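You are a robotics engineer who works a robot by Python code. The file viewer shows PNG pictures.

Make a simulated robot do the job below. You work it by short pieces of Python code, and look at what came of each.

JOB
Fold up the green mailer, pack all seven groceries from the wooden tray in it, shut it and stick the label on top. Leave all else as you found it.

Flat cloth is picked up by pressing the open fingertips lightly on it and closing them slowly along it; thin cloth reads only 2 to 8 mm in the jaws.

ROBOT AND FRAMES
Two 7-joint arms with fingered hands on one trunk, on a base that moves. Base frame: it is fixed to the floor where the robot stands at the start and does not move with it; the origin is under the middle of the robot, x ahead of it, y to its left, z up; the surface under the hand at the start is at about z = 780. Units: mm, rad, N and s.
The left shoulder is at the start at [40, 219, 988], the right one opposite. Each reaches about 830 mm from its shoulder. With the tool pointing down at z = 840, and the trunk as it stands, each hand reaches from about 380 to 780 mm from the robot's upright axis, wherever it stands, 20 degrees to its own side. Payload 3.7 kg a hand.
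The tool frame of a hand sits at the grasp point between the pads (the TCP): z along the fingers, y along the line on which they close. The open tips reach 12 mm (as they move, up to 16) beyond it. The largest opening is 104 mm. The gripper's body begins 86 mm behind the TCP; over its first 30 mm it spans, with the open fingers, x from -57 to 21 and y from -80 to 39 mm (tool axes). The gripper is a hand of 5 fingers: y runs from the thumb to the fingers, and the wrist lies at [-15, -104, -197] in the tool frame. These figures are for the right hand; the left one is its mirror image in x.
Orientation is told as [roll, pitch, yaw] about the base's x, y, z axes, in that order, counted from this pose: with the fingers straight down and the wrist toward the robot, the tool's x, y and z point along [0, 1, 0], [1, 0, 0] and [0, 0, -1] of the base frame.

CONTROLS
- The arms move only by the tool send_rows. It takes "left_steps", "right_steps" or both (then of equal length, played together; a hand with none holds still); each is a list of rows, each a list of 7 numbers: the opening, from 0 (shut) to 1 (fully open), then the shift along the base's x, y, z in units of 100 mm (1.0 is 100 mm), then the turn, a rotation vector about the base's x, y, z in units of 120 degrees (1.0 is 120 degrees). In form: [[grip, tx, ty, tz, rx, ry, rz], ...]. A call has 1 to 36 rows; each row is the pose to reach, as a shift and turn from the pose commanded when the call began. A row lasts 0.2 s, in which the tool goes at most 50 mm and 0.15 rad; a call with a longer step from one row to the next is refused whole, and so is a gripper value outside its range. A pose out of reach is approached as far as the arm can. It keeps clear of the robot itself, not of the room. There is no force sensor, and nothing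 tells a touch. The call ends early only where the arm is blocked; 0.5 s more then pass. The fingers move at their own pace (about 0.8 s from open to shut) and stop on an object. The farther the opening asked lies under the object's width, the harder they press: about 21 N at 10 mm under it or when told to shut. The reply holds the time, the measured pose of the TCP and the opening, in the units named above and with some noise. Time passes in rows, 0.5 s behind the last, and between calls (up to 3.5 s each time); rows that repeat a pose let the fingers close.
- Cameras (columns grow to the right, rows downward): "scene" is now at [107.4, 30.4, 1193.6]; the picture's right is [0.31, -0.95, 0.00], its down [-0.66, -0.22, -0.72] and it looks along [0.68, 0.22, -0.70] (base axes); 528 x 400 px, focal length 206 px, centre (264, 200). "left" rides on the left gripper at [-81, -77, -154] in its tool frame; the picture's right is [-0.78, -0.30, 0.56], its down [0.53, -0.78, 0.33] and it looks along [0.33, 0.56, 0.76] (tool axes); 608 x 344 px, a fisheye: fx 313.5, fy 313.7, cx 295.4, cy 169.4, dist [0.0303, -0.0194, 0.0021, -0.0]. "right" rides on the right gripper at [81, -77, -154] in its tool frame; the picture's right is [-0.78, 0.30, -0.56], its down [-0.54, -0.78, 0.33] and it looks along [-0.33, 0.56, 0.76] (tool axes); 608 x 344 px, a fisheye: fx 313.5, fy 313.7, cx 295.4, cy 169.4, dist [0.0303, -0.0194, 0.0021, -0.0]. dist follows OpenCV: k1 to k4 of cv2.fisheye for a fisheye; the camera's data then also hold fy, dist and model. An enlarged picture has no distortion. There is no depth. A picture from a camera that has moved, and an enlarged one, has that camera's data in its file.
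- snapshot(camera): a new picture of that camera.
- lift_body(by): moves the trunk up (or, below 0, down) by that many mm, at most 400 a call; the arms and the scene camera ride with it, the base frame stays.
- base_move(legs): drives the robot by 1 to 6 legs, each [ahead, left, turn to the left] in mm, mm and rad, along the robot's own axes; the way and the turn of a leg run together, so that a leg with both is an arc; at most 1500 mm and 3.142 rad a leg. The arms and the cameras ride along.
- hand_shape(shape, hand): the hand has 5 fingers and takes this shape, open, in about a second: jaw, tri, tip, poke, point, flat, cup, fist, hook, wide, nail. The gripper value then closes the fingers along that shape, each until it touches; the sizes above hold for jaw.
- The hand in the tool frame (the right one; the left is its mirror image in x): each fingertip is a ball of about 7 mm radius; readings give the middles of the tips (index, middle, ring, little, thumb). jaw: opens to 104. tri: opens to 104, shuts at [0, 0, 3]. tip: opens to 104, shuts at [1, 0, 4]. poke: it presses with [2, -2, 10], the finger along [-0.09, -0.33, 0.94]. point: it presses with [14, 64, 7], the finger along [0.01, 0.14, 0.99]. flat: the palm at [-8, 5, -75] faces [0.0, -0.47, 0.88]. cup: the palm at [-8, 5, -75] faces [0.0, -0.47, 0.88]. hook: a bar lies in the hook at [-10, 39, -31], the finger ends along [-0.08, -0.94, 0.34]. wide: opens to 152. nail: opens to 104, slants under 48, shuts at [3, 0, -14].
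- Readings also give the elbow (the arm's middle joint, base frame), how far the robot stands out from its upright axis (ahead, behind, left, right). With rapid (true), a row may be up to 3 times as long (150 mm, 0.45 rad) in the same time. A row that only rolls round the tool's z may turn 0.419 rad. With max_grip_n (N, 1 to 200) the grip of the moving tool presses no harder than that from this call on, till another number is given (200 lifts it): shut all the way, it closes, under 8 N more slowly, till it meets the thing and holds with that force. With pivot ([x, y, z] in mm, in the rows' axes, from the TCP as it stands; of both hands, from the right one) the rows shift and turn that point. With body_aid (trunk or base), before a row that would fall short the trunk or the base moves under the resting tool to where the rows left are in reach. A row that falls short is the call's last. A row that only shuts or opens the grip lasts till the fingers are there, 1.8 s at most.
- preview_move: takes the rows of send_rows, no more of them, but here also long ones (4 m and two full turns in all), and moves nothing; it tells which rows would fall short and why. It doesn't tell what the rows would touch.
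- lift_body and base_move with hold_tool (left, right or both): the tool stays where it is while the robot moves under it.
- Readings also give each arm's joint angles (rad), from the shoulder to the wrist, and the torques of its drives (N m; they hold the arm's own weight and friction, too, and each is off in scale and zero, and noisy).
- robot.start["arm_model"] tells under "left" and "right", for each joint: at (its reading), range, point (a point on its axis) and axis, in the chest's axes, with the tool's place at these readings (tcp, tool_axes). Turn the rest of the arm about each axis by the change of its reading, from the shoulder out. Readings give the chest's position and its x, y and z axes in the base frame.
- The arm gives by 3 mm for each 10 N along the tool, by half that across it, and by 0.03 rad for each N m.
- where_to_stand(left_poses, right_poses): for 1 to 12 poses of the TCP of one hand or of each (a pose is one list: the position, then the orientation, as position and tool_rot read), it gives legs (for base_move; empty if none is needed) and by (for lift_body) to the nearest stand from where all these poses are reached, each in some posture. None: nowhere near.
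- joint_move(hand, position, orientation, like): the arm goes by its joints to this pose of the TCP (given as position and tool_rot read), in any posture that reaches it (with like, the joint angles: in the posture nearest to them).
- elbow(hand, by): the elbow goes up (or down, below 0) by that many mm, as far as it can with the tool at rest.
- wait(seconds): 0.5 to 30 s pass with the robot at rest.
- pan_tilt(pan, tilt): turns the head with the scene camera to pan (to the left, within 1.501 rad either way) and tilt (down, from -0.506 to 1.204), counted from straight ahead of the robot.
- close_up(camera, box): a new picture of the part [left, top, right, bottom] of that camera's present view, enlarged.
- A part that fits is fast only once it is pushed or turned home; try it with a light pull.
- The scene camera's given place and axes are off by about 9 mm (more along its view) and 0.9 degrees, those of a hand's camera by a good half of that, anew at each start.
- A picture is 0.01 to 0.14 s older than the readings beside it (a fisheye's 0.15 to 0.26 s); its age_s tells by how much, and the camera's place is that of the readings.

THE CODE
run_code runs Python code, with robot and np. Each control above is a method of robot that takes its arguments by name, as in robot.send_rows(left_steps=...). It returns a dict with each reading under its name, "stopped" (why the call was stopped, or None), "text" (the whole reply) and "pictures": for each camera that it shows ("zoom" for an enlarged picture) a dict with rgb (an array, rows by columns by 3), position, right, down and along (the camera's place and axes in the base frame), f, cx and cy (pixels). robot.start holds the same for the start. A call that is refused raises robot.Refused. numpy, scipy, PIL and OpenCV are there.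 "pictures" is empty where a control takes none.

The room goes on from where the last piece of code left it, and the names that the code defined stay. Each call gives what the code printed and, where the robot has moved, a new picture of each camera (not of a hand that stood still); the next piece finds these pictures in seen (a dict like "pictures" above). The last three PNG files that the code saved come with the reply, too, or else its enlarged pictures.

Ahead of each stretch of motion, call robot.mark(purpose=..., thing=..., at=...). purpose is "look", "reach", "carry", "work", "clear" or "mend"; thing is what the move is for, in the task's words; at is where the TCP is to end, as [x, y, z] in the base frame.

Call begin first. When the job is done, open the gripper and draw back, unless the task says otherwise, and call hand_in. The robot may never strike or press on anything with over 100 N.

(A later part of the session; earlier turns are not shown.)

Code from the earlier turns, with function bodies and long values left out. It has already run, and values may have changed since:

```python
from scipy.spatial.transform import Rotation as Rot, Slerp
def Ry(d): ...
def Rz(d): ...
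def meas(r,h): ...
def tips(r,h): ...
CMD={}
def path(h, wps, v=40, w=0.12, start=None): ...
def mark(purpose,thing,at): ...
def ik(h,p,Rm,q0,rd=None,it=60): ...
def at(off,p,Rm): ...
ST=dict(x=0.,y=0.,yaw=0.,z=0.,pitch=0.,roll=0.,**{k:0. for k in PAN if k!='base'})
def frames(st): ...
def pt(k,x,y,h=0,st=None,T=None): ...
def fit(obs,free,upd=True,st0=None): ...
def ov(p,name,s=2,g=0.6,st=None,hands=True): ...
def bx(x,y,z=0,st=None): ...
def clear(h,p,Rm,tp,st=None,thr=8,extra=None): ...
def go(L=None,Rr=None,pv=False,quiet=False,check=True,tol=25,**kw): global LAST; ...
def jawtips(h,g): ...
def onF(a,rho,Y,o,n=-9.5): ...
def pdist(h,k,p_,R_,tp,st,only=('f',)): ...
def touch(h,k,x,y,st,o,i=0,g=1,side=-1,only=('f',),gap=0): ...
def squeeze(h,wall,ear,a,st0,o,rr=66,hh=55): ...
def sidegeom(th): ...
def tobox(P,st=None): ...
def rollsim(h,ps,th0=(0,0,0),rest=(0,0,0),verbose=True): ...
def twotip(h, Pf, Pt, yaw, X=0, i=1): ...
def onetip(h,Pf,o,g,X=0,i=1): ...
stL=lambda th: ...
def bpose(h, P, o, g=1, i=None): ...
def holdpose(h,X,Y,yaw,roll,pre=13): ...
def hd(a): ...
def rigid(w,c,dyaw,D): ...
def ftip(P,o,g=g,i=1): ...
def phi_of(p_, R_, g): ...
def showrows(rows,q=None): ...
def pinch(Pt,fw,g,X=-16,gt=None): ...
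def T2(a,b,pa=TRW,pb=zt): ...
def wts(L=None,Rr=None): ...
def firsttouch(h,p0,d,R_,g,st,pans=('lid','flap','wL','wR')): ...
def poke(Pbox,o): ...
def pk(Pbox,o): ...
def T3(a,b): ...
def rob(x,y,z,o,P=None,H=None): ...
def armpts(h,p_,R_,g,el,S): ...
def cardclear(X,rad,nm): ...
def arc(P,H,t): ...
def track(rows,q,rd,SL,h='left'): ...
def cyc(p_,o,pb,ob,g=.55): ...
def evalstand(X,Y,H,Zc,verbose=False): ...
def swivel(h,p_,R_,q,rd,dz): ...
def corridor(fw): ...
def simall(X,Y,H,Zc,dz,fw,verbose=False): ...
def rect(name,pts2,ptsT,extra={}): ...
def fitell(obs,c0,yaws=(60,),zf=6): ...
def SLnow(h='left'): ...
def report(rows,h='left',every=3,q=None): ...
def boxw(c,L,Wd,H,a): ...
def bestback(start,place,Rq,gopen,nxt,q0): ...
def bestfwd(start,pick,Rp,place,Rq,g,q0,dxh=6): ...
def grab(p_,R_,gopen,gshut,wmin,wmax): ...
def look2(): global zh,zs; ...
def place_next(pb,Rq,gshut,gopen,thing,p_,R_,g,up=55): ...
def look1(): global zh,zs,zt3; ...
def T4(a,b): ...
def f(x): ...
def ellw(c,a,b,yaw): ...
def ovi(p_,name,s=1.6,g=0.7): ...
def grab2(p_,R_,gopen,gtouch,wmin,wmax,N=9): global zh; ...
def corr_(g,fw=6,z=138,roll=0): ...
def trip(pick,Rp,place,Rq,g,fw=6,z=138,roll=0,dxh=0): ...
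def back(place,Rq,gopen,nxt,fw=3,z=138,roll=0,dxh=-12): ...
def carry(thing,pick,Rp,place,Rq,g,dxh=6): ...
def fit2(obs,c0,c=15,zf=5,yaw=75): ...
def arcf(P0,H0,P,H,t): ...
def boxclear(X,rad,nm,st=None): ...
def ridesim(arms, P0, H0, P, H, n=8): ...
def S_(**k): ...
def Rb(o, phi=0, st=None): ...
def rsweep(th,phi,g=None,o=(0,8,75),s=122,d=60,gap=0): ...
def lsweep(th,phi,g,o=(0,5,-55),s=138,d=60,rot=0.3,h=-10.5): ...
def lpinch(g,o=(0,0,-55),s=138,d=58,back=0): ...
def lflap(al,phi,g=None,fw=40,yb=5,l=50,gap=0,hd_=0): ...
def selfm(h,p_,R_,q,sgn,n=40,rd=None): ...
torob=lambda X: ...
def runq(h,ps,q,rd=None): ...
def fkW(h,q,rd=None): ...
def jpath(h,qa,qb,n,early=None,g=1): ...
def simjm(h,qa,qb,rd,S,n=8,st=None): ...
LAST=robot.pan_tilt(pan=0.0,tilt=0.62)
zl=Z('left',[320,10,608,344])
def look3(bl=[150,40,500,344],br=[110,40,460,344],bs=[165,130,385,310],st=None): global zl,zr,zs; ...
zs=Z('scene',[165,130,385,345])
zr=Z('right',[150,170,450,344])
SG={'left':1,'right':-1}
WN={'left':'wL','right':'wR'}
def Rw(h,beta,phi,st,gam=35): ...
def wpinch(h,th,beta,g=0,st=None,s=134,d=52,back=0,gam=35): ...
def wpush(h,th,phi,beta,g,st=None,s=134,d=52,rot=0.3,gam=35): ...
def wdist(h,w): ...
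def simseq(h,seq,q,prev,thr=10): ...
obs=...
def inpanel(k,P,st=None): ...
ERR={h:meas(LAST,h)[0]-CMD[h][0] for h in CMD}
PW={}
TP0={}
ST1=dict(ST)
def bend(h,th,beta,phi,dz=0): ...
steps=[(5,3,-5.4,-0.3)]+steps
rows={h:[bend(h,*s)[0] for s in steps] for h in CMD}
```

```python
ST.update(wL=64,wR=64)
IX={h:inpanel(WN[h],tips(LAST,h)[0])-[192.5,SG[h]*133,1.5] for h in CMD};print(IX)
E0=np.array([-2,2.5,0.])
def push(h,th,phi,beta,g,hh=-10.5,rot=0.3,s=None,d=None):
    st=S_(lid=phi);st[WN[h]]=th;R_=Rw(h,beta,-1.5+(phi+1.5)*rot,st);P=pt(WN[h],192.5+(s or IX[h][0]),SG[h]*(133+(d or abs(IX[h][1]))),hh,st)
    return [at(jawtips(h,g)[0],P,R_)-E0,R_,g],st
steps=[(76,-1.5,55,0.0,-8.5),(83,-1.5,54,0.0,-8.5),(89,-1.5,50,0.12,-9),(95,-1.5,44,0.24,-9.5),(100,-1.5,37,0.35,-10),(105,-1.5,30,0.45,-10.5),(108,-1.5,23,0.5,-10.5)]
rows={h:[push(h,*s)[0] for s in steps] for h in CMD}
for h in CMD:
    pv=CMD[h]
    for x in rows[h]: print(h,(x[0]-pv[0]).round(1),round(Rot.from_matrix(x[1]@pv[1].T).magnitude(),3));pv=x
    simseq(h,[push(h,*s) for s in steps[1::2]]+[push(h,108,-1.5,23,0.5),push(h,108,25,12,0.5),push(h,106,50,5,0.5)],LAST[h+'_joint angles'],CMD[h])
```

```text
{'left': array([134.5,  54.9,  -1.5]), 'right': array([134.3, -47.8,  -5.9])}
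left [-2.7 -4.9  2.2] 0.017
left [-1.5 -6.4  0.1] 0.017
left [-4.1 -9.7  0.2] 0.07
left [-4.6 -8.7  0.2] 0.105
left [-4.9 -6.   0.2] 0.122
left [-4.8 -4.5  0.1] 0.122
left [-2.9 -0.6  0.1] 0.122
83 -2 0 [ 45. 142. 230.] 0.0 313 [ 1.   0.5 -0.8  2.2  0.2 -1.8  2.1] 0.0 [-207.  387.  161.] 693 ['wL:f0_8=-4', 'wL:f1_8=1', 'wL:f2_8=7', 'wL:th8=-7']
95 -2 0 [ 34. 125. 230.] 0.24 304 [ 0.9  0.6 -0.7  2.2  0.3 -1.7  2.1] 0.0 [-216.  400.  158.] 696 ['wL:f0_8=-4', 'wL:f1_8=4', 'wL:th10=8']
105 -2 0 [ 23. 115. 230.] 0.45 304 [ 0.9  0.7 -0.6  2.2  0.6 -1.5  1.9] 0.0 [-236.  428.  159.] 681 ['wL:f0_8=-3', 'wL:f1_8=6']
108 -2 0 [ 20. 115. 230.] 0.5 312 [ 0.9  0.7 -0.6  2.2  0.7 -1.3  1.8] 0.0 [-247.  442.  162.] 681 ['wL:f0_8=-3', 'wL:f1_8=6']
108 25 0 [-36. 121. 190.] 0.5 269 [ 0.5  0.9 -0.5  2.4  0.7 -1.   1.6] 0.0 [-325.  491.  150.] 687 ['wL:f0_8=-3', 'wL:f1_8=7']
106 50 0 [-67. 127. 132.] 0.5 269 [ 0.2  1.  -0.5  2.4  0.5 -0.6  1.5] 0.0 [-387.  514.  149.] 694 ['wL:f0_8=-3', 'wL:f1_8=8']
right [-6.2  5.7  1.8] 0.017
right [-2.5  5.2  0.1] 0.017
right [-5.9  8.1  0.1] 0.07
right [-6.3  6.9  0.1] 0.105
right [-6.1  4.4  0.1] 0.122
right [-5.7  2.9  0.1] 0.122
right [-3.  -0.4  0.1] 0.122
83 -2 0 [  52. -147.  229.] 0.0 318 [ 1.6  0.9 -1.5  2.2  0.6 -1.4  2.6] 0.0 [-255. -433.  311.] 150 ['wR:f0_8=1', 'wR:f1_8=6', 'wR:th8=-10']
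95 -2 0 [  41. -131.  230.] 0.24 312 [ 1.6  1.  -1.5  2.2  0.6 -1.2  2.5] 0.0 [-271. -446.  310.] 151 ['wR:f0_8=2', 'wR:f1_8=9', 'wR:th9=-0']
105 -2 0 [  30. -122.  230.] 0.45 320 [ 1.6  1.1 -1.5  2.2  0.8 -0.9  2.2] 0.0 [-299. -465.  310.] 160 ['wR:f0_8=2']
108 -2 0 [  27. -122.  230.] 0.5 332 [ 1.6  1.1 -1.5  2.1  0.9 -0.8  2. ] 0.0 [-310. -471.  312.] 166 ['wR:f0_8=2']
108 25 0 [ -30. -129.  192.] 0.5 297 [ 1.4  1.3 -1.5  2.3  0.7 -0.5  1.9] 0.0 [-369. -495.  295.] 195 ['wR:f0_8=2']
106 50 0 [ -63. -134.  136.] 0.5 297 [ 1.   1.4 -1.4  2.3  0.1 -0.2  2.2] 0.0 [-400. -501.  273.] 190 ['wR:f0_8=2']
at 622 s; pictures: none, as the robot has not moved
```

```python
E0=np.array([-2,2.5,1.5])
steps=[(74,-1.5,55,0.05,-8.5),(81,-1.5,54,0.15,-8.5),(88,-1.5,50,0.26,-9),(94,-1.5,44,0.36,-9.5),(100,-1.5,37,0.44,-10),(105,-1.5,30,0.5,-10.5),(108,-1.5,23,0.5,-10.5)]
rows={h:[push(h,*s)[0] for s in steps] for h in CMD}
go(L=rows['left'],Rr=rows['right'],max_grip_n=14)
ST.update(wL=102,wR=102);look3(bs=[165,130,385,310])
```

```text
t 624.1 stopped None
 left p [108.6  68.1 229.9] err [-2.   4.4  0.9] yfr [ 30.1  -1.9 -54.3] w 53.9 jaw q [0.87, 0.73, -0.61, 2.21, 0.7, -1.33, 1.78] elb [-195.  372.  166.]
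 right p [ 137.9 -169.9  228.9] err [-2.2  1.9  0.5] yfr [-19.3  -2.3  54.4] w 54.5 jaw q [1.6, 1.12, -1.52, 2.13, 0.89, -0.77, 2.04] elb [-162. -548.  318.]
at 625 s; pictures: scene, right, left, l.png, r.png, s.png
```

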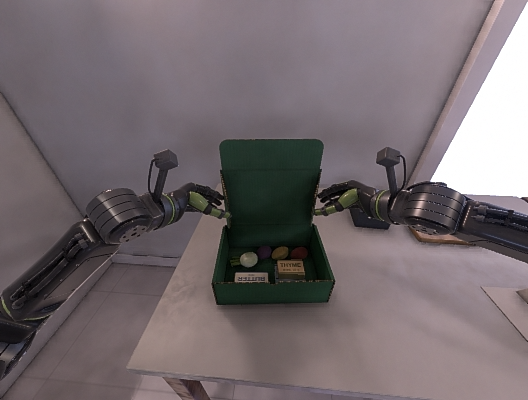

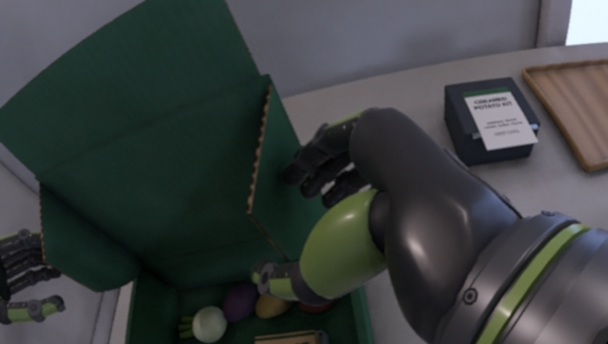

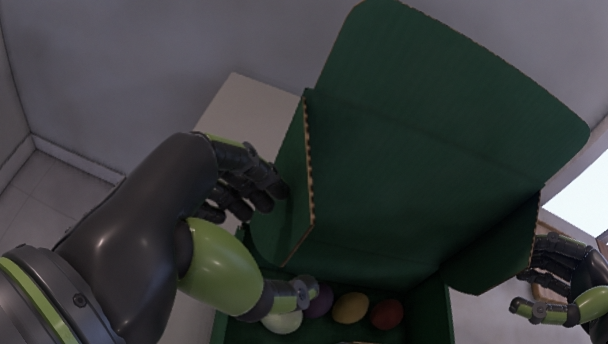

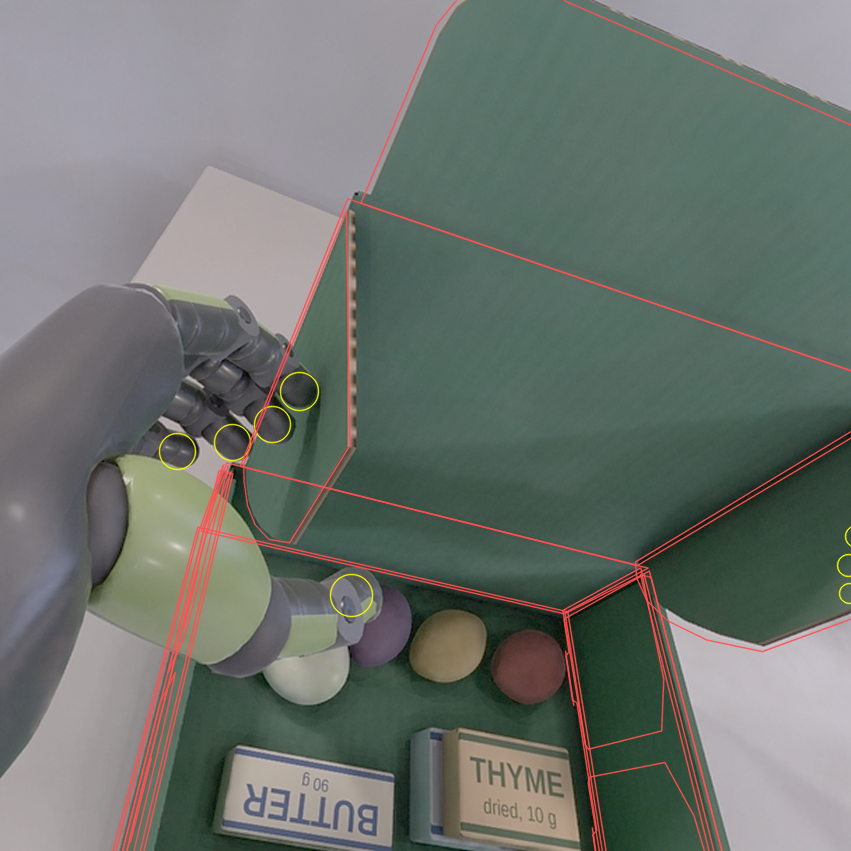

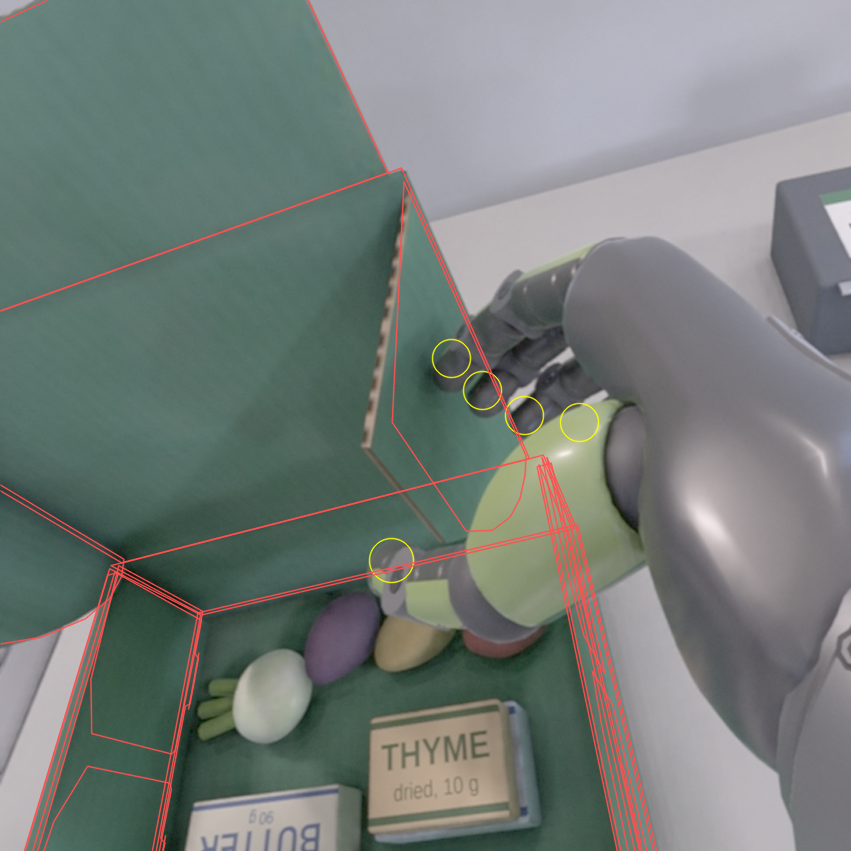

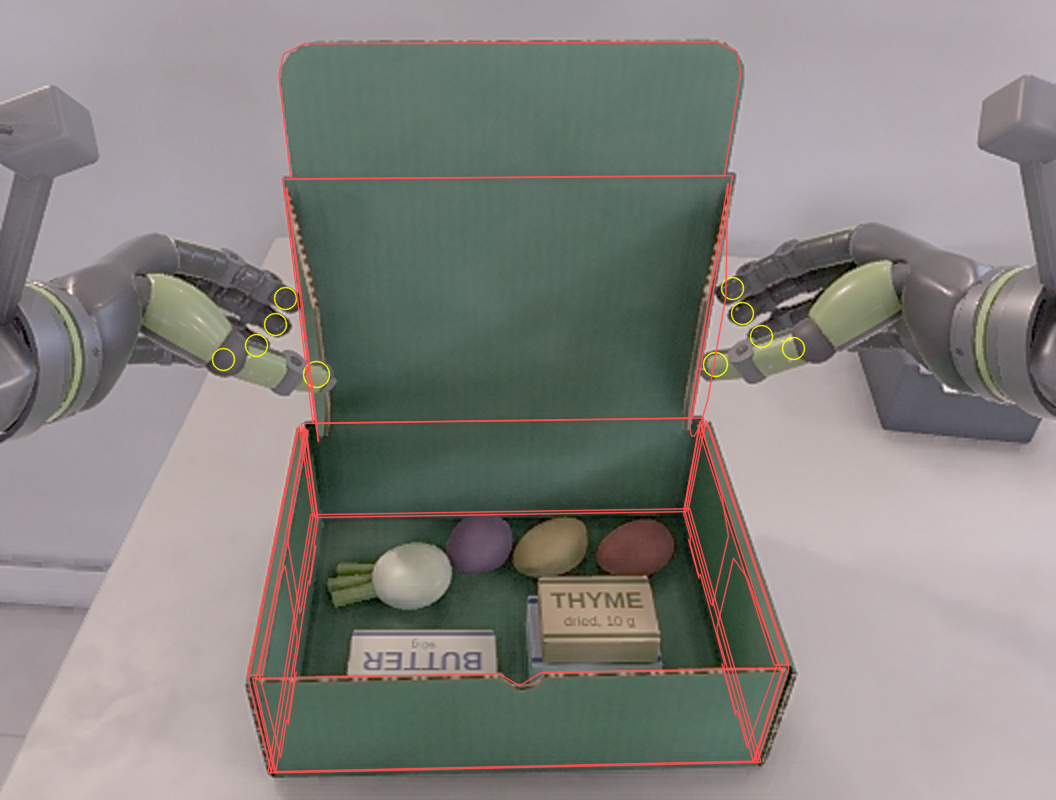

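```python
steps=[(108,2,21,0.5),(108,8,19,0.5),(107,15,16,0.5),(107,22,13,0.5),(106,29,10,0.5),(106,36,8,0.5),(105,42,6,0.5),(105,47,5,0.5),(105,50,5,0.5)]
rows={h:[push(h,*s)[0] for s in steps] for h in CMD}
mark('work','lid',rows['left'][-1][0])
go(L=rows['left'],Rr=rows['right'],max_grip_n=14)
ST.update(wL=101,wR=104,lid=50);look3(bs=[165,150,385,330])
```

```text
t 627.5 stopped None
 left p [ 20.9  71.5 130.3] err [-1.2  3.2  0.3] yfr [ -9.1  24.2 -53.7] w 51.5 jaw q [0.22, 1.04, -0.5, 2.36, 0.53, -0.57, 1.52] elb [-338.  424.  147.]
 right p [  49.3 -190.   134.8] err [-2.8  3.4 -0. ] yfr [20.4 24.1 53.6] w 52.1 jaw q [0.99, 1.39, -1.36, 2.26, 0.1, -0.21, 2.2] elb [-250. -587.  271.]
at 627 s; pictures: scene, right, left, l.png, r.png, s.png
```

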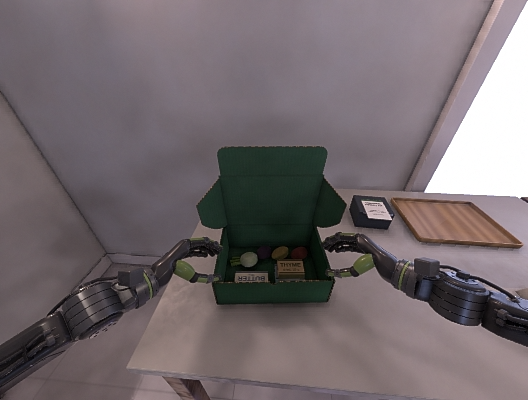

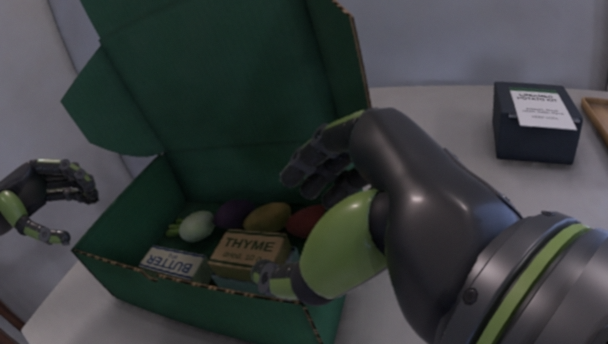

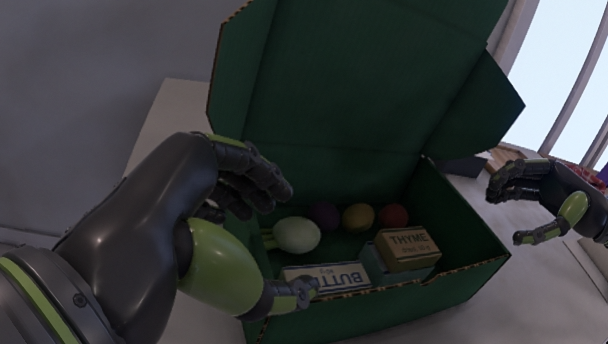

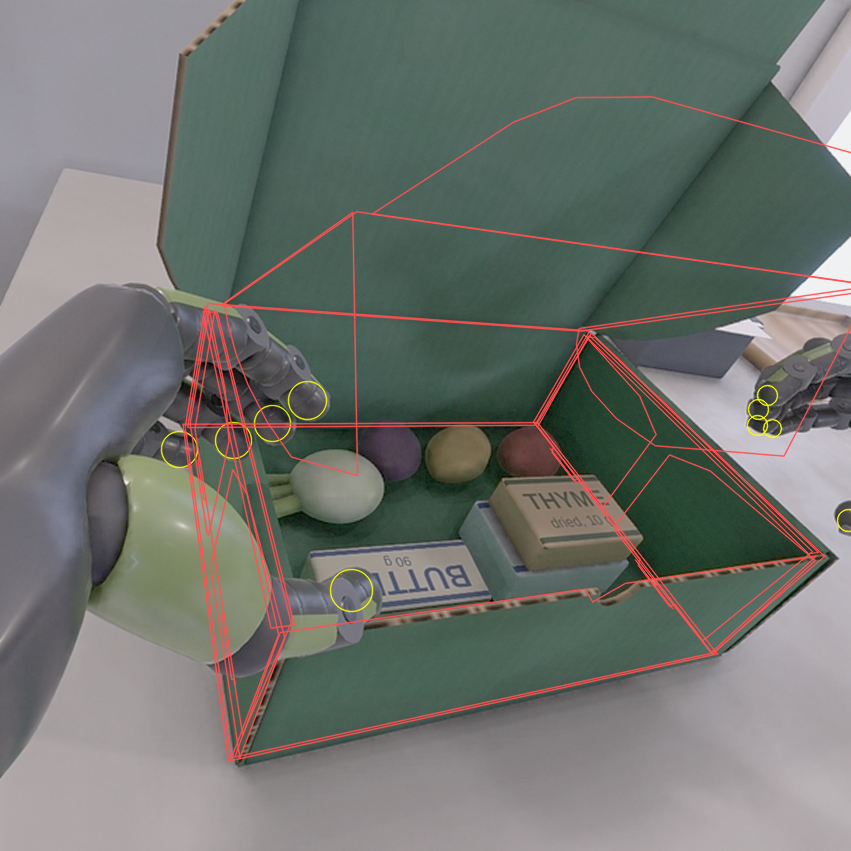

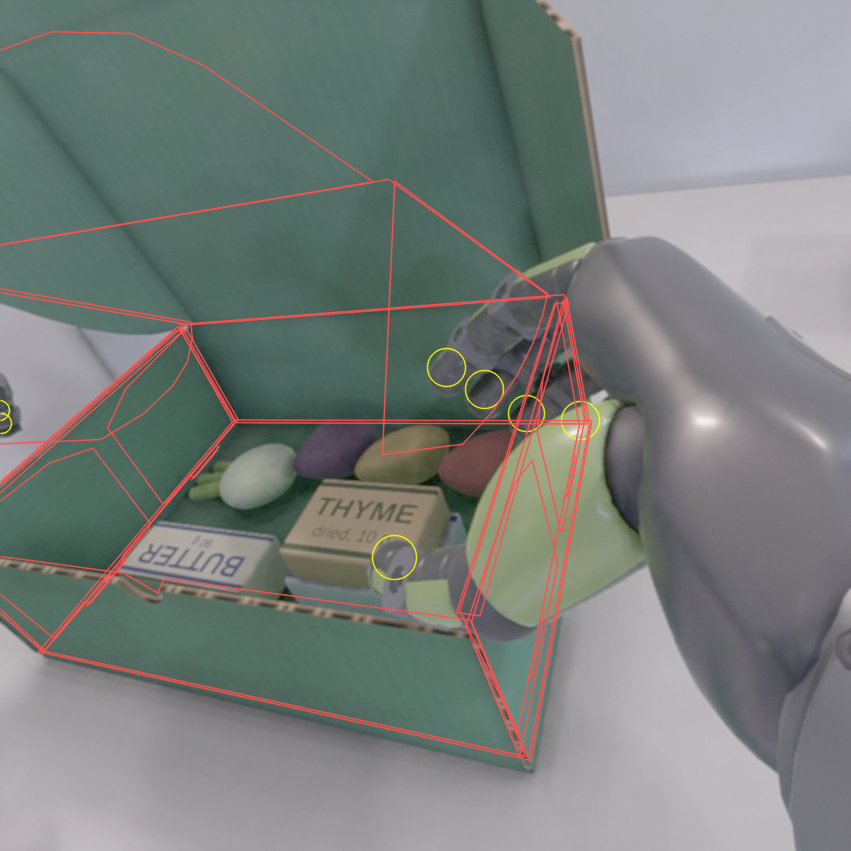

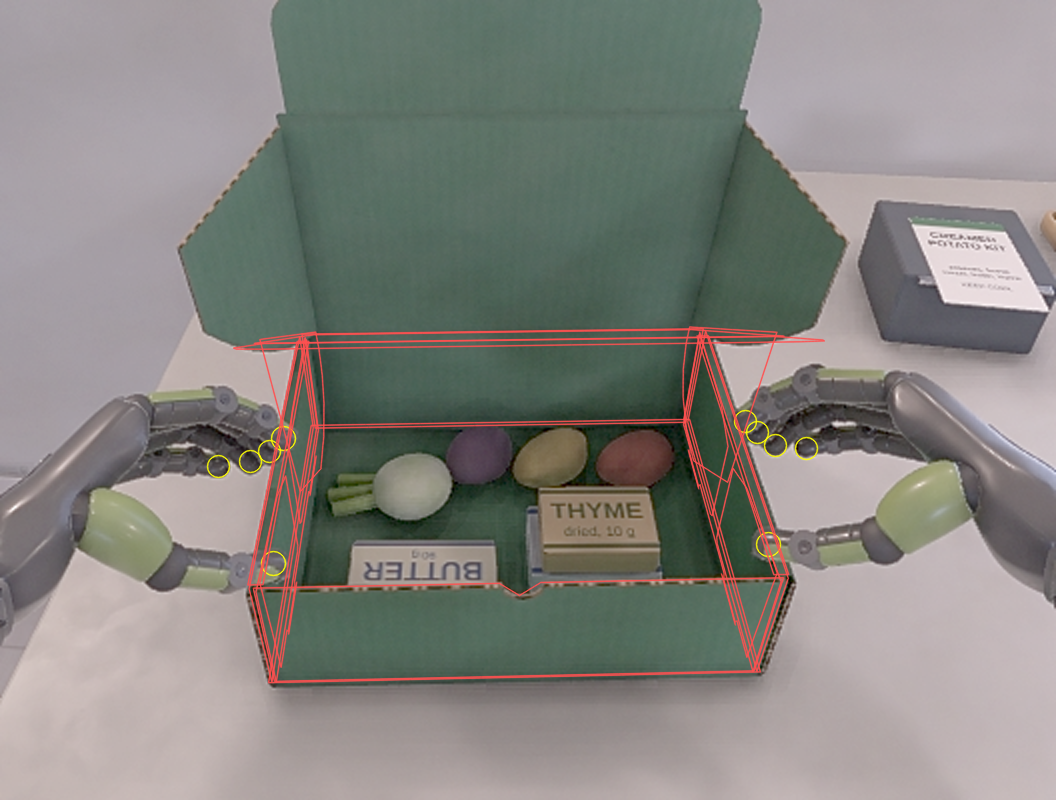

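```python
obs=[(zs,2,{'FLc':(270,685),'FRc':(762,674),'FWl':(251,591),'FWr':(789,579),'notchL':(499,586),'notchR':(544,585),'lidLf':(279,117),'lidRf':(746,113),'wL2':(181,250),'wL1':(203,332),'wR2':(846,243),'wR1':(822,323)}),
 (zl,1.4,{'FLc':(241,764),'FRc':(716,655),'wL2':(183,57),'wL1':(163,245),'lidRf':(779,68),'FWr':(828,556)}),(zr,1.4,{'wR2':(576,40),'FRc':(527,768),'FLc':(42,652),'notchR':(163,592)})]
ST.update(lid=8,wL=52,wR=52)
fit(obs,['x','y','yaw','lid','wL','wR']);ov(zs,'s.png',g=0.5)
def tsweep(h,th,phi,g=None,o=(0,8,75),s=125,d=58,gap=0,st0=None):
    st=dict(st0 or ST);st['lid']=phi;st[WN[h]]=th;P=pt(WN[h],192.5+s,SG[h]*(133+d),-10.5,st);R_=Rb((0,o[1],-SG[h]*o[2]),phi,st)
    n=Rz(st['yaw'])@Ry(-phi)@[1,0,0]
    if g is None:
        back_=pt('lid',192.5+s,0,-10.5-gap,st);gs=np.linspace(0,1,201)
        g=gs[np.argmin([abs(((at(jawtips(h,gg)[4],P,R_)+jawtips(h,gg)[:3]@R_.T-back_)@n).min()) for gg in gs])]
    return [at(jawtips(h,g)[4],P,R_)-E0*[1,1,0],R_,g],st
for h in CMD:
    seq=[tsweep(h,30,6,0.8),tsweep(h,55,6,0.85),tsweep(h,80,5,0.85),tsweep(h,105,5,gap=8),tsweep(h,128,5),tsweep(h,128,30),tsweep(h,128,55)]
    simseq(h,seq,LAST[h+'_joint angles'],CMD[h]);print()
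```

```text
{'x': 100.0, 'y': -54.6, 'yaw': 5.5, 'lid': 8.0, 'wL': 53.8, 'wR': 55.4} res {'FLc': 2.5, 'FRc': 1.7, 'FWl': 2.8, 'FWr': 5.0, 'notchL': 2.0, 'notchR': 4.4, 'lidLf': 1.2, 'lidRf': 6.4, 'wL2': 0.5, 'wL1': 2.5, 'wR2': 5.4, 'wR1': 5.5}
30 6 0 [118. 194. 226.] 0.8 455 [ 0.9  0.9 -0.8  1.6  1.9 -0.4  0.6] 0.001 [-280.  491.  195.] 779 ['wL:th10=-0']
55 6 0 [ 99. 180. 224.] 0.85 434 [ 0.9  1.  -0.9  1.7  1.8 -0.3  0.7] 0.0 [-288.  501.  203.] 760 ['wL:th10=-1']
80 5 0 [ 88. 159. 223.] 0.85 419 [ 1.   1.  -1.   1.8  1.6 -0.2  1. ] 0.0 [-285.  504.  218.] 737 ['wL:th10=-3']
105 5 0 [ 73. 132. 222.] 0.6 400 [ 1.   1.  -1.   1.8  1.2 -0.2  1.4] 0.0 [-281.  502.  217.] 712 ['lid:f0_8=10', 'wL:th10=-3']
128 5 0 [ 72. 108. 221.] 0.44 397 [ 0.9  0.9 -1.   1.9  1.  -0.3  1.5] 0.0 [-272.  487.  198.] 691 ['lid:f0_8=2', 'lid:f1_8=3', 'lid:f2_8=3', 'lid:f3_8=3', 'wL:f0_6=7', 'wL:f2_7=6', 'wL:f3_8=4', 'wL:th10=-3']
128 30 0 [ 22. 108. 197.] 0.44 376 [ 0.5  0.8 -0.7  1.9  0.5  0.   1.4] 0.0 [-330.  475.  122.] 684 ['lid:f0_8=1', 'lid:f1_8=2', 'lid:f2_8=2', 'lid:f3_8=2', 'wL:f0_6=7', 'wL:f2_7=6', 'wL:f3_8=3', 'wL:th10=-3']
128 55 0 [-14. 108. 153.] 0.44 416 [ 0.3  0.7 -0.6  1.8  0.3  0.6  1.2] 0.0 [-360.  448.   80.] 682 ['lid:f0_8=1', 'lid:f1_8=2', 'lid:f2_8=2', 'lid:f3_8=2', 'wL:f0_6=6', 'wL:f2_7=5', 'wL:f3_8=3', 'wL:th10=-3']

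30 6 0 [ 117. -199.  226.] 0.8 488 [ 1.7  1.  -2.   1.4  0.5  0.4  2.4] 0.0 [-287. -454.  329.] 125 ['wR:th10=3']
55 6 0 [  99. -185.  224.] 0.85 466 [ 1.7  1.1 -2.   1.5  0.6  0.4  2.3] 0.0 [-299. -462.  325.] 132 ['wR:th10=3']
80 5 0 [  88. -164.  223.] 0.85 448 [ 1.7  1.1 -2.   1.6  0.6  0.3  2.3] 0.0 [-301. -463.  322.] 141 ['wR:th10=3']
105 5 0 [  72. -137.  221.] 0.6 425 [ 1.6  1.1 -1.8  1.7  0.6  0.2  2.2] 0.0 [-304. -466.  309.] 152 ['wR:th10=2']
128 5 0 [  72. -114.  221.] 0.44 418 [ 1.5  1.1 -1.7  1.8  0.7  0.1  2.1] 0.0 [-296. -460.  296.] 155 ['lid:f0_8=2', 'lid:f1_8=2', 'lid:f2_8=3', 'lid:f3_8=6', 'wR:f0_6=7', 'wR:f1_7=9', 'wR:f2_8=5', 'wR:f3_8=7', 'wR:th10=1']
128 30 0 [  22. -114.  197.] 0.44 397 [ 0.6  1.  -0.9  1.9  0.6  0.2  1.6] 0.0 [-353. -454.  171.] 145 ['lid:f0_8=2', 'lid:f1_8=2', 'lid:f2_8=2', 'lid:f3_8=6', 'wR:f0_6=6', 'wR:f1_7=9', 'wR:f2_8=5', 'wR:f3_8=6', 'wR:th10=1']
128 55 0 [ -14. -114.  153.] 0.44 436 [ 0.4  0.9 -0.7  1.7  0.4  0.7  1.2] 0.0 [-372. -424.  115.] 154 ['lid:f0_8=1', 'lid:f1_8=2', 'lid:f2_8=2', 'lid:f3_8=5', 'wR:f0_6=6', 'wR:f1_7=9', 'wR:f2_8=5', 'wR:f3_8=6', 'wR:th10=1']
at 627 s; pictures: s.png
```

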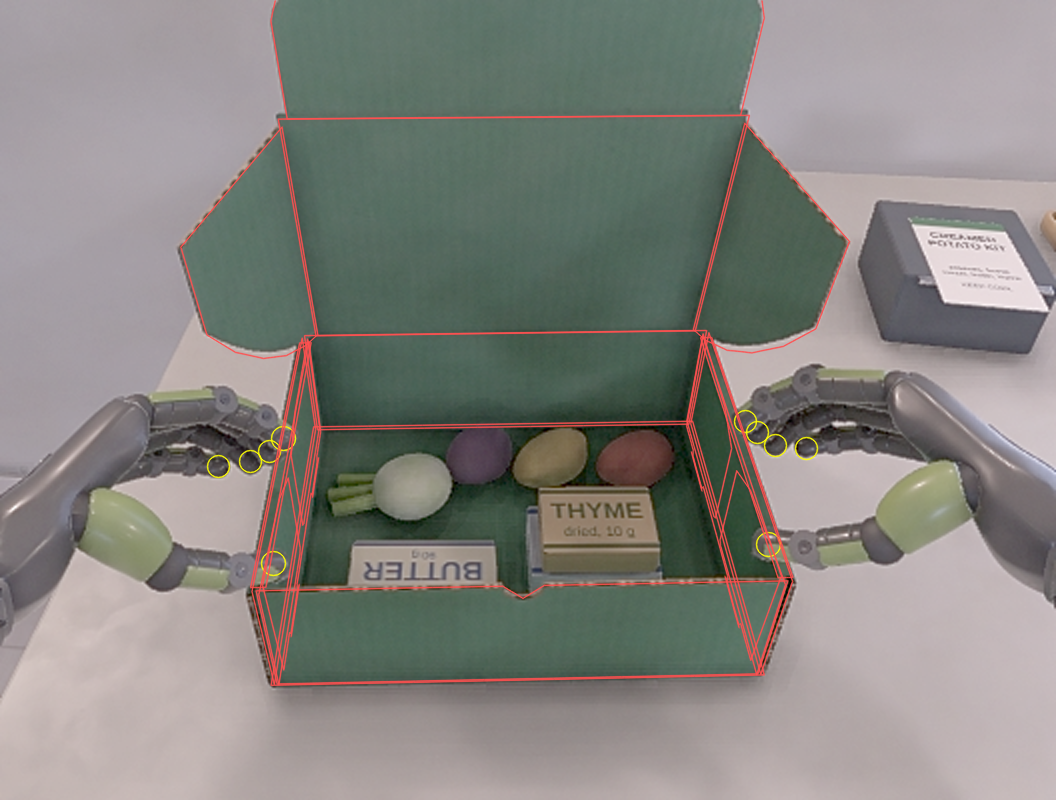

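```python
AP={};SW={};LW={}
for h in CMD:
    sg=SG[h];w1=tsweep(h,44,7,0.8)[0]
    AP[h]=path(h,[(bx(-58,sg*180,160),Rb((0,10,-sg*61),10),0.55,2),(bx(-15,sg*218,195),Rb((0,9,-sg*68),8),0.65,2),(bx(70,sg*220,220),w1[1],0.8,2),(w1[0]+Rz(ST['yaw'])@[-5,sg*14,0],w1[1],0.8,1),(*w1,1)])
    SW[h]=[tsweep(h,56,7,0.83)[0],tsweep(h,68,6,0.85)[0],tsweep(h,80,5,0.85)[0],tsweep(h,92,5,0.76)[0],tsweep(h,104,5,gap=10)[0],tsweep(h,114,5,gap=4)[0],tsweep(h,123,5,gap=1)[0],tsweep(h,130,5,gap=-1)[0]]
    LW[h]=[tsweep(h,130,f,gap=-1)[0] for f in (8,14,21,28,35,42,49,54,57)]
    q=LAST[h+'_joint angles']
    for x in AP[h]: q,e,el=ik(h,x[0],x[1],q);print(h,tobox(x[0]).round(),q.round(1),round(e,3),clear(h,x[0],x[1],jawtips(h,x[2]),thr=12,extra=el))
go(L=AP['left']+SW['left']+LW['left'],Rr=AP['right']+SW['right']+LW['right'],pv=True);
```

```text
left [-62. 155. 145.] [ 0.2  1.1 -0.4  2.3  0.6 -0.4  1.6] 0.0 []
left [-58. 180. 160.] [ 0.   1.2 -0.3  2.3  0.6 -0.3  1.6] 0.0 []
left [-36. 199. 178.] [ 0.2  1.3 -0.5  2.2  0.8 -0.2  1.6] 0.0 []
left [-15. 218. 195.] [ 1.1  1.4 -1.3  2.1  1.1  0.   1.4] 0.001 []
left [ 28. 219. 208.] [ 1.6  1.3 -1.9  1.9  0.9  0.2  1.8] 0.0 []
left [ 70. 220. 220.] [ 1.7  1.2 -2.   1.8  0.8  0.3  2. ] 0.001 []
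left [ 98. 201. 225.] [ 1.7  1.1 -2.   1.7  0.9  0.3  2. ] 0.0 []
left [103. 187. 225.] [ 1.7  1.1 -1.9  1.7  0.9  0.2  1.9] 0.0 ['wL:th10=10']
right [ -60. -157.  147.] [ 0.8  1.4 -1.2  2.2 -0.  -0.1  2.4] 0.0 []
right [ -58. -180.  160.] [ 0.2  1.5 -0.6  2.2 -0.3 -0.   2.7] 0.001 []
right [ -36. -199.  178.] [ 0.4  1.5 -0.7  2.1 -0.3  0.1  2.8] 0.0 []
right [ -15. -218.  195.] [ 0.6  1.4 -0.8  2.  -0.3  0.2  2.9] 0.0 []
right [  28. -219.  208.] [ 0.9  1.3 -1.   1.8 -0.4  0.3  3. ] 0.001 []
right [  70. -220.  220.] [ 1.1  1.2 -1.2  1.6 -0.3  0.4  3. ] 0.001 []
right [  98. -206.  225.] [ 1.2  1.1 -1.3  1.5 -0.3  0.4  3. ] 0.001 []
right [ 103. -192.  225.] [ 1.2  1.1 -1.3  1.5 -0.3  0.4  3. ] 0.001 []
25 rows every row is in reach
at 627 s; pictures: scene
```

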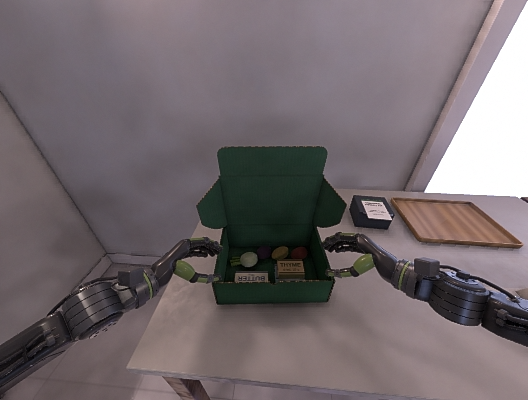

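```python
mark('mend','wings of the lid',SW['left'][-1][0])
go(L=AP['left']+SW['left'],Rr=AP['right']+SW['right'],max_grip_n=20)
ST.update(wL=126,wR=126,lid=5);look3(bs=[165,130,385,310])
```

```text
t 632.6 stopped None
 left p [161.   61.8 221.5] err [-0.4  3.3  0.4] yfr [-13.7  28.  -74.2] w 49.4 jaw q [1.13, 0.98, -1.24, 1.87, 0.71, -0.18, 1.94] elb [-217.  419.  234.]
 right p [ 179.1 -156.   219.8] err [-3.2  2.9 -1.2] yfr [23.3 26.3 73.9] w 50.4 jaw q [1.39, 1.07, -1.56, 1.79, -0.08, 0.06, 2.84] elb [-157. -542.  283.]
at 633 s; pictures: scene, right, left, l.png, r.png, s.png
```

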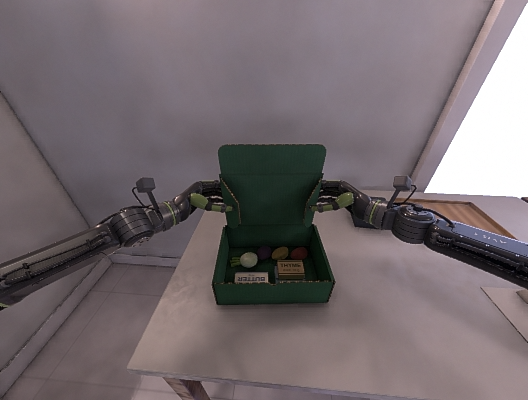

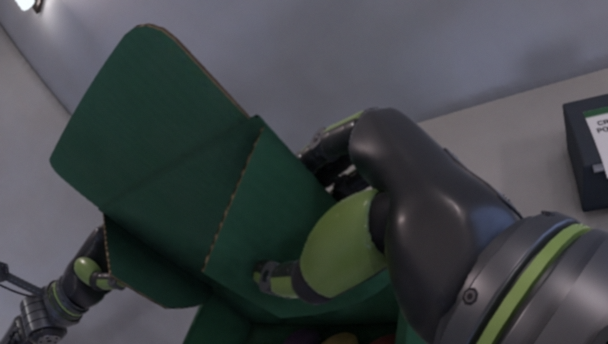

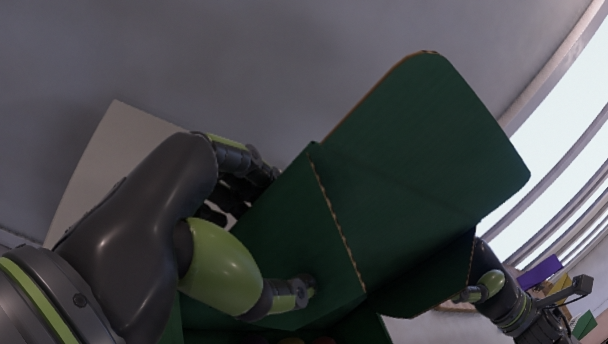

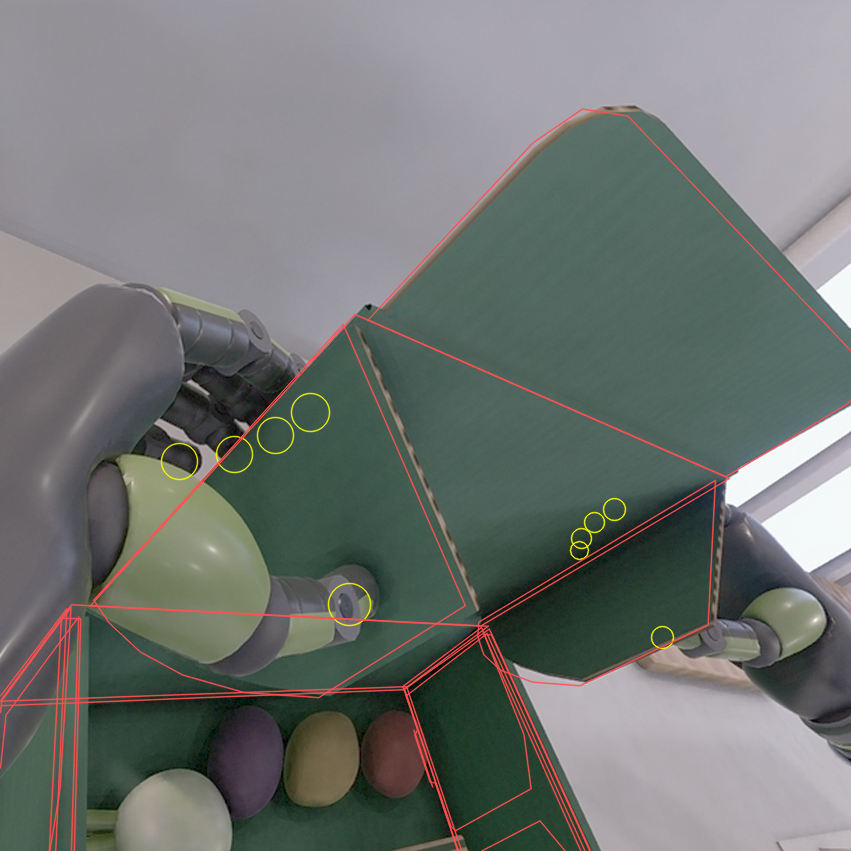

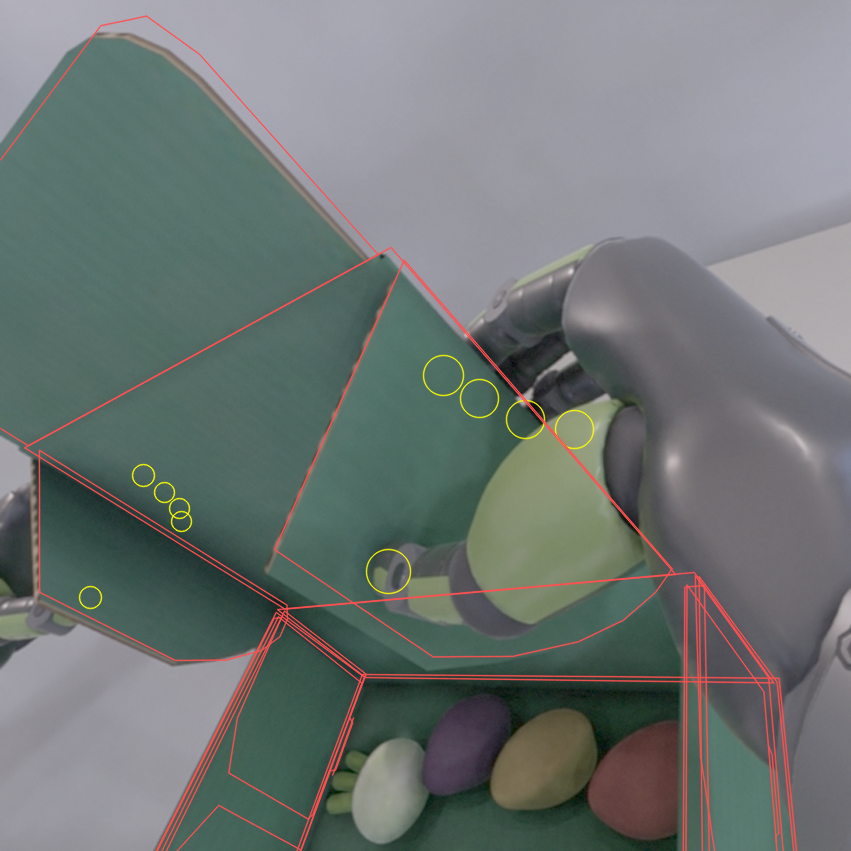

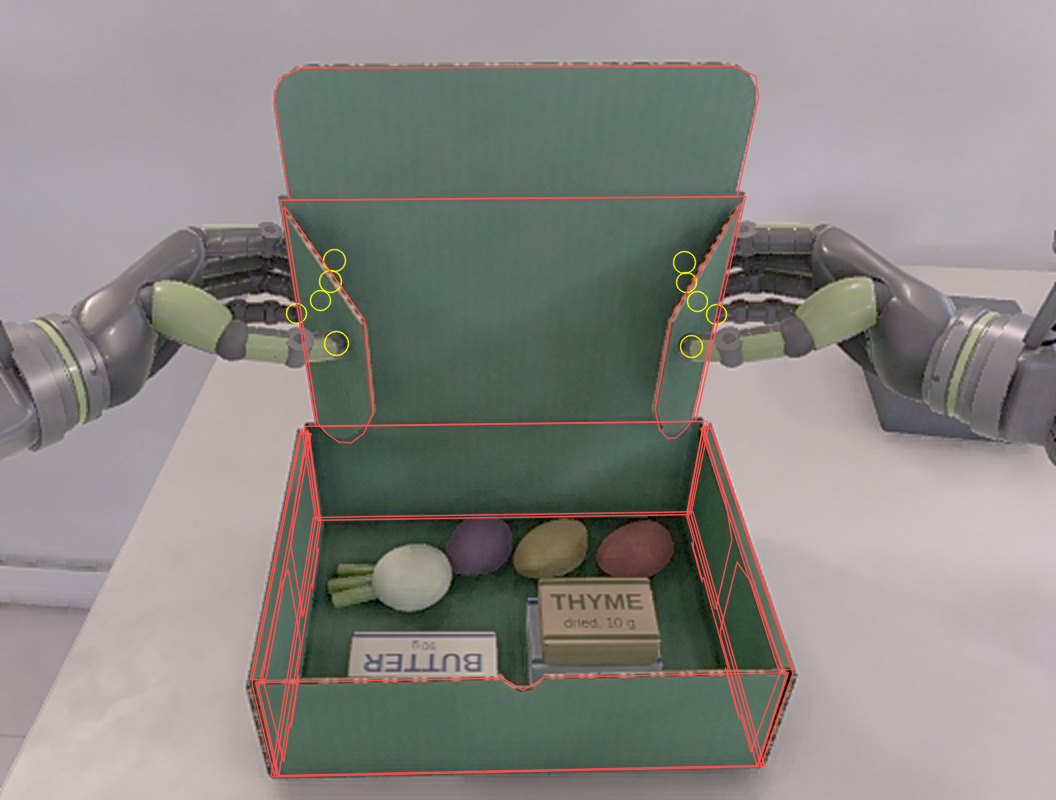

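```python
mark('work','lid',LW['left'][-1][0])
go(L=LW['left'][:4],Rr=LW['right'][:4],max_grip_n=20)
ST.update(lid=28);look3(bs=[165,150,385,330])
```

```text
t 634.0 stopped None
 left p [114.3  57.4 201.6] err [-0.6  3.5  2.2] yfr [-54.6  71.8 -58.3] w 44.3 jaw q [0.51, 0.86, -0.69, 1.96, 0.22, -0.01, 1.8] elb [-268.  392.  130.]
 right p [ 133.1 -160.5  199.9] err [-2.8  2.9  0.6] yfr [65.8 72.  58.3] w 32.1 jaw q [0.5, 0.94, -0.65, 1.88, -0.16, 0.17, 2.26] elb [-212. -527.  148.]
at 634 s; pictures: scene, right, left, l.png, r.png, s.png
```

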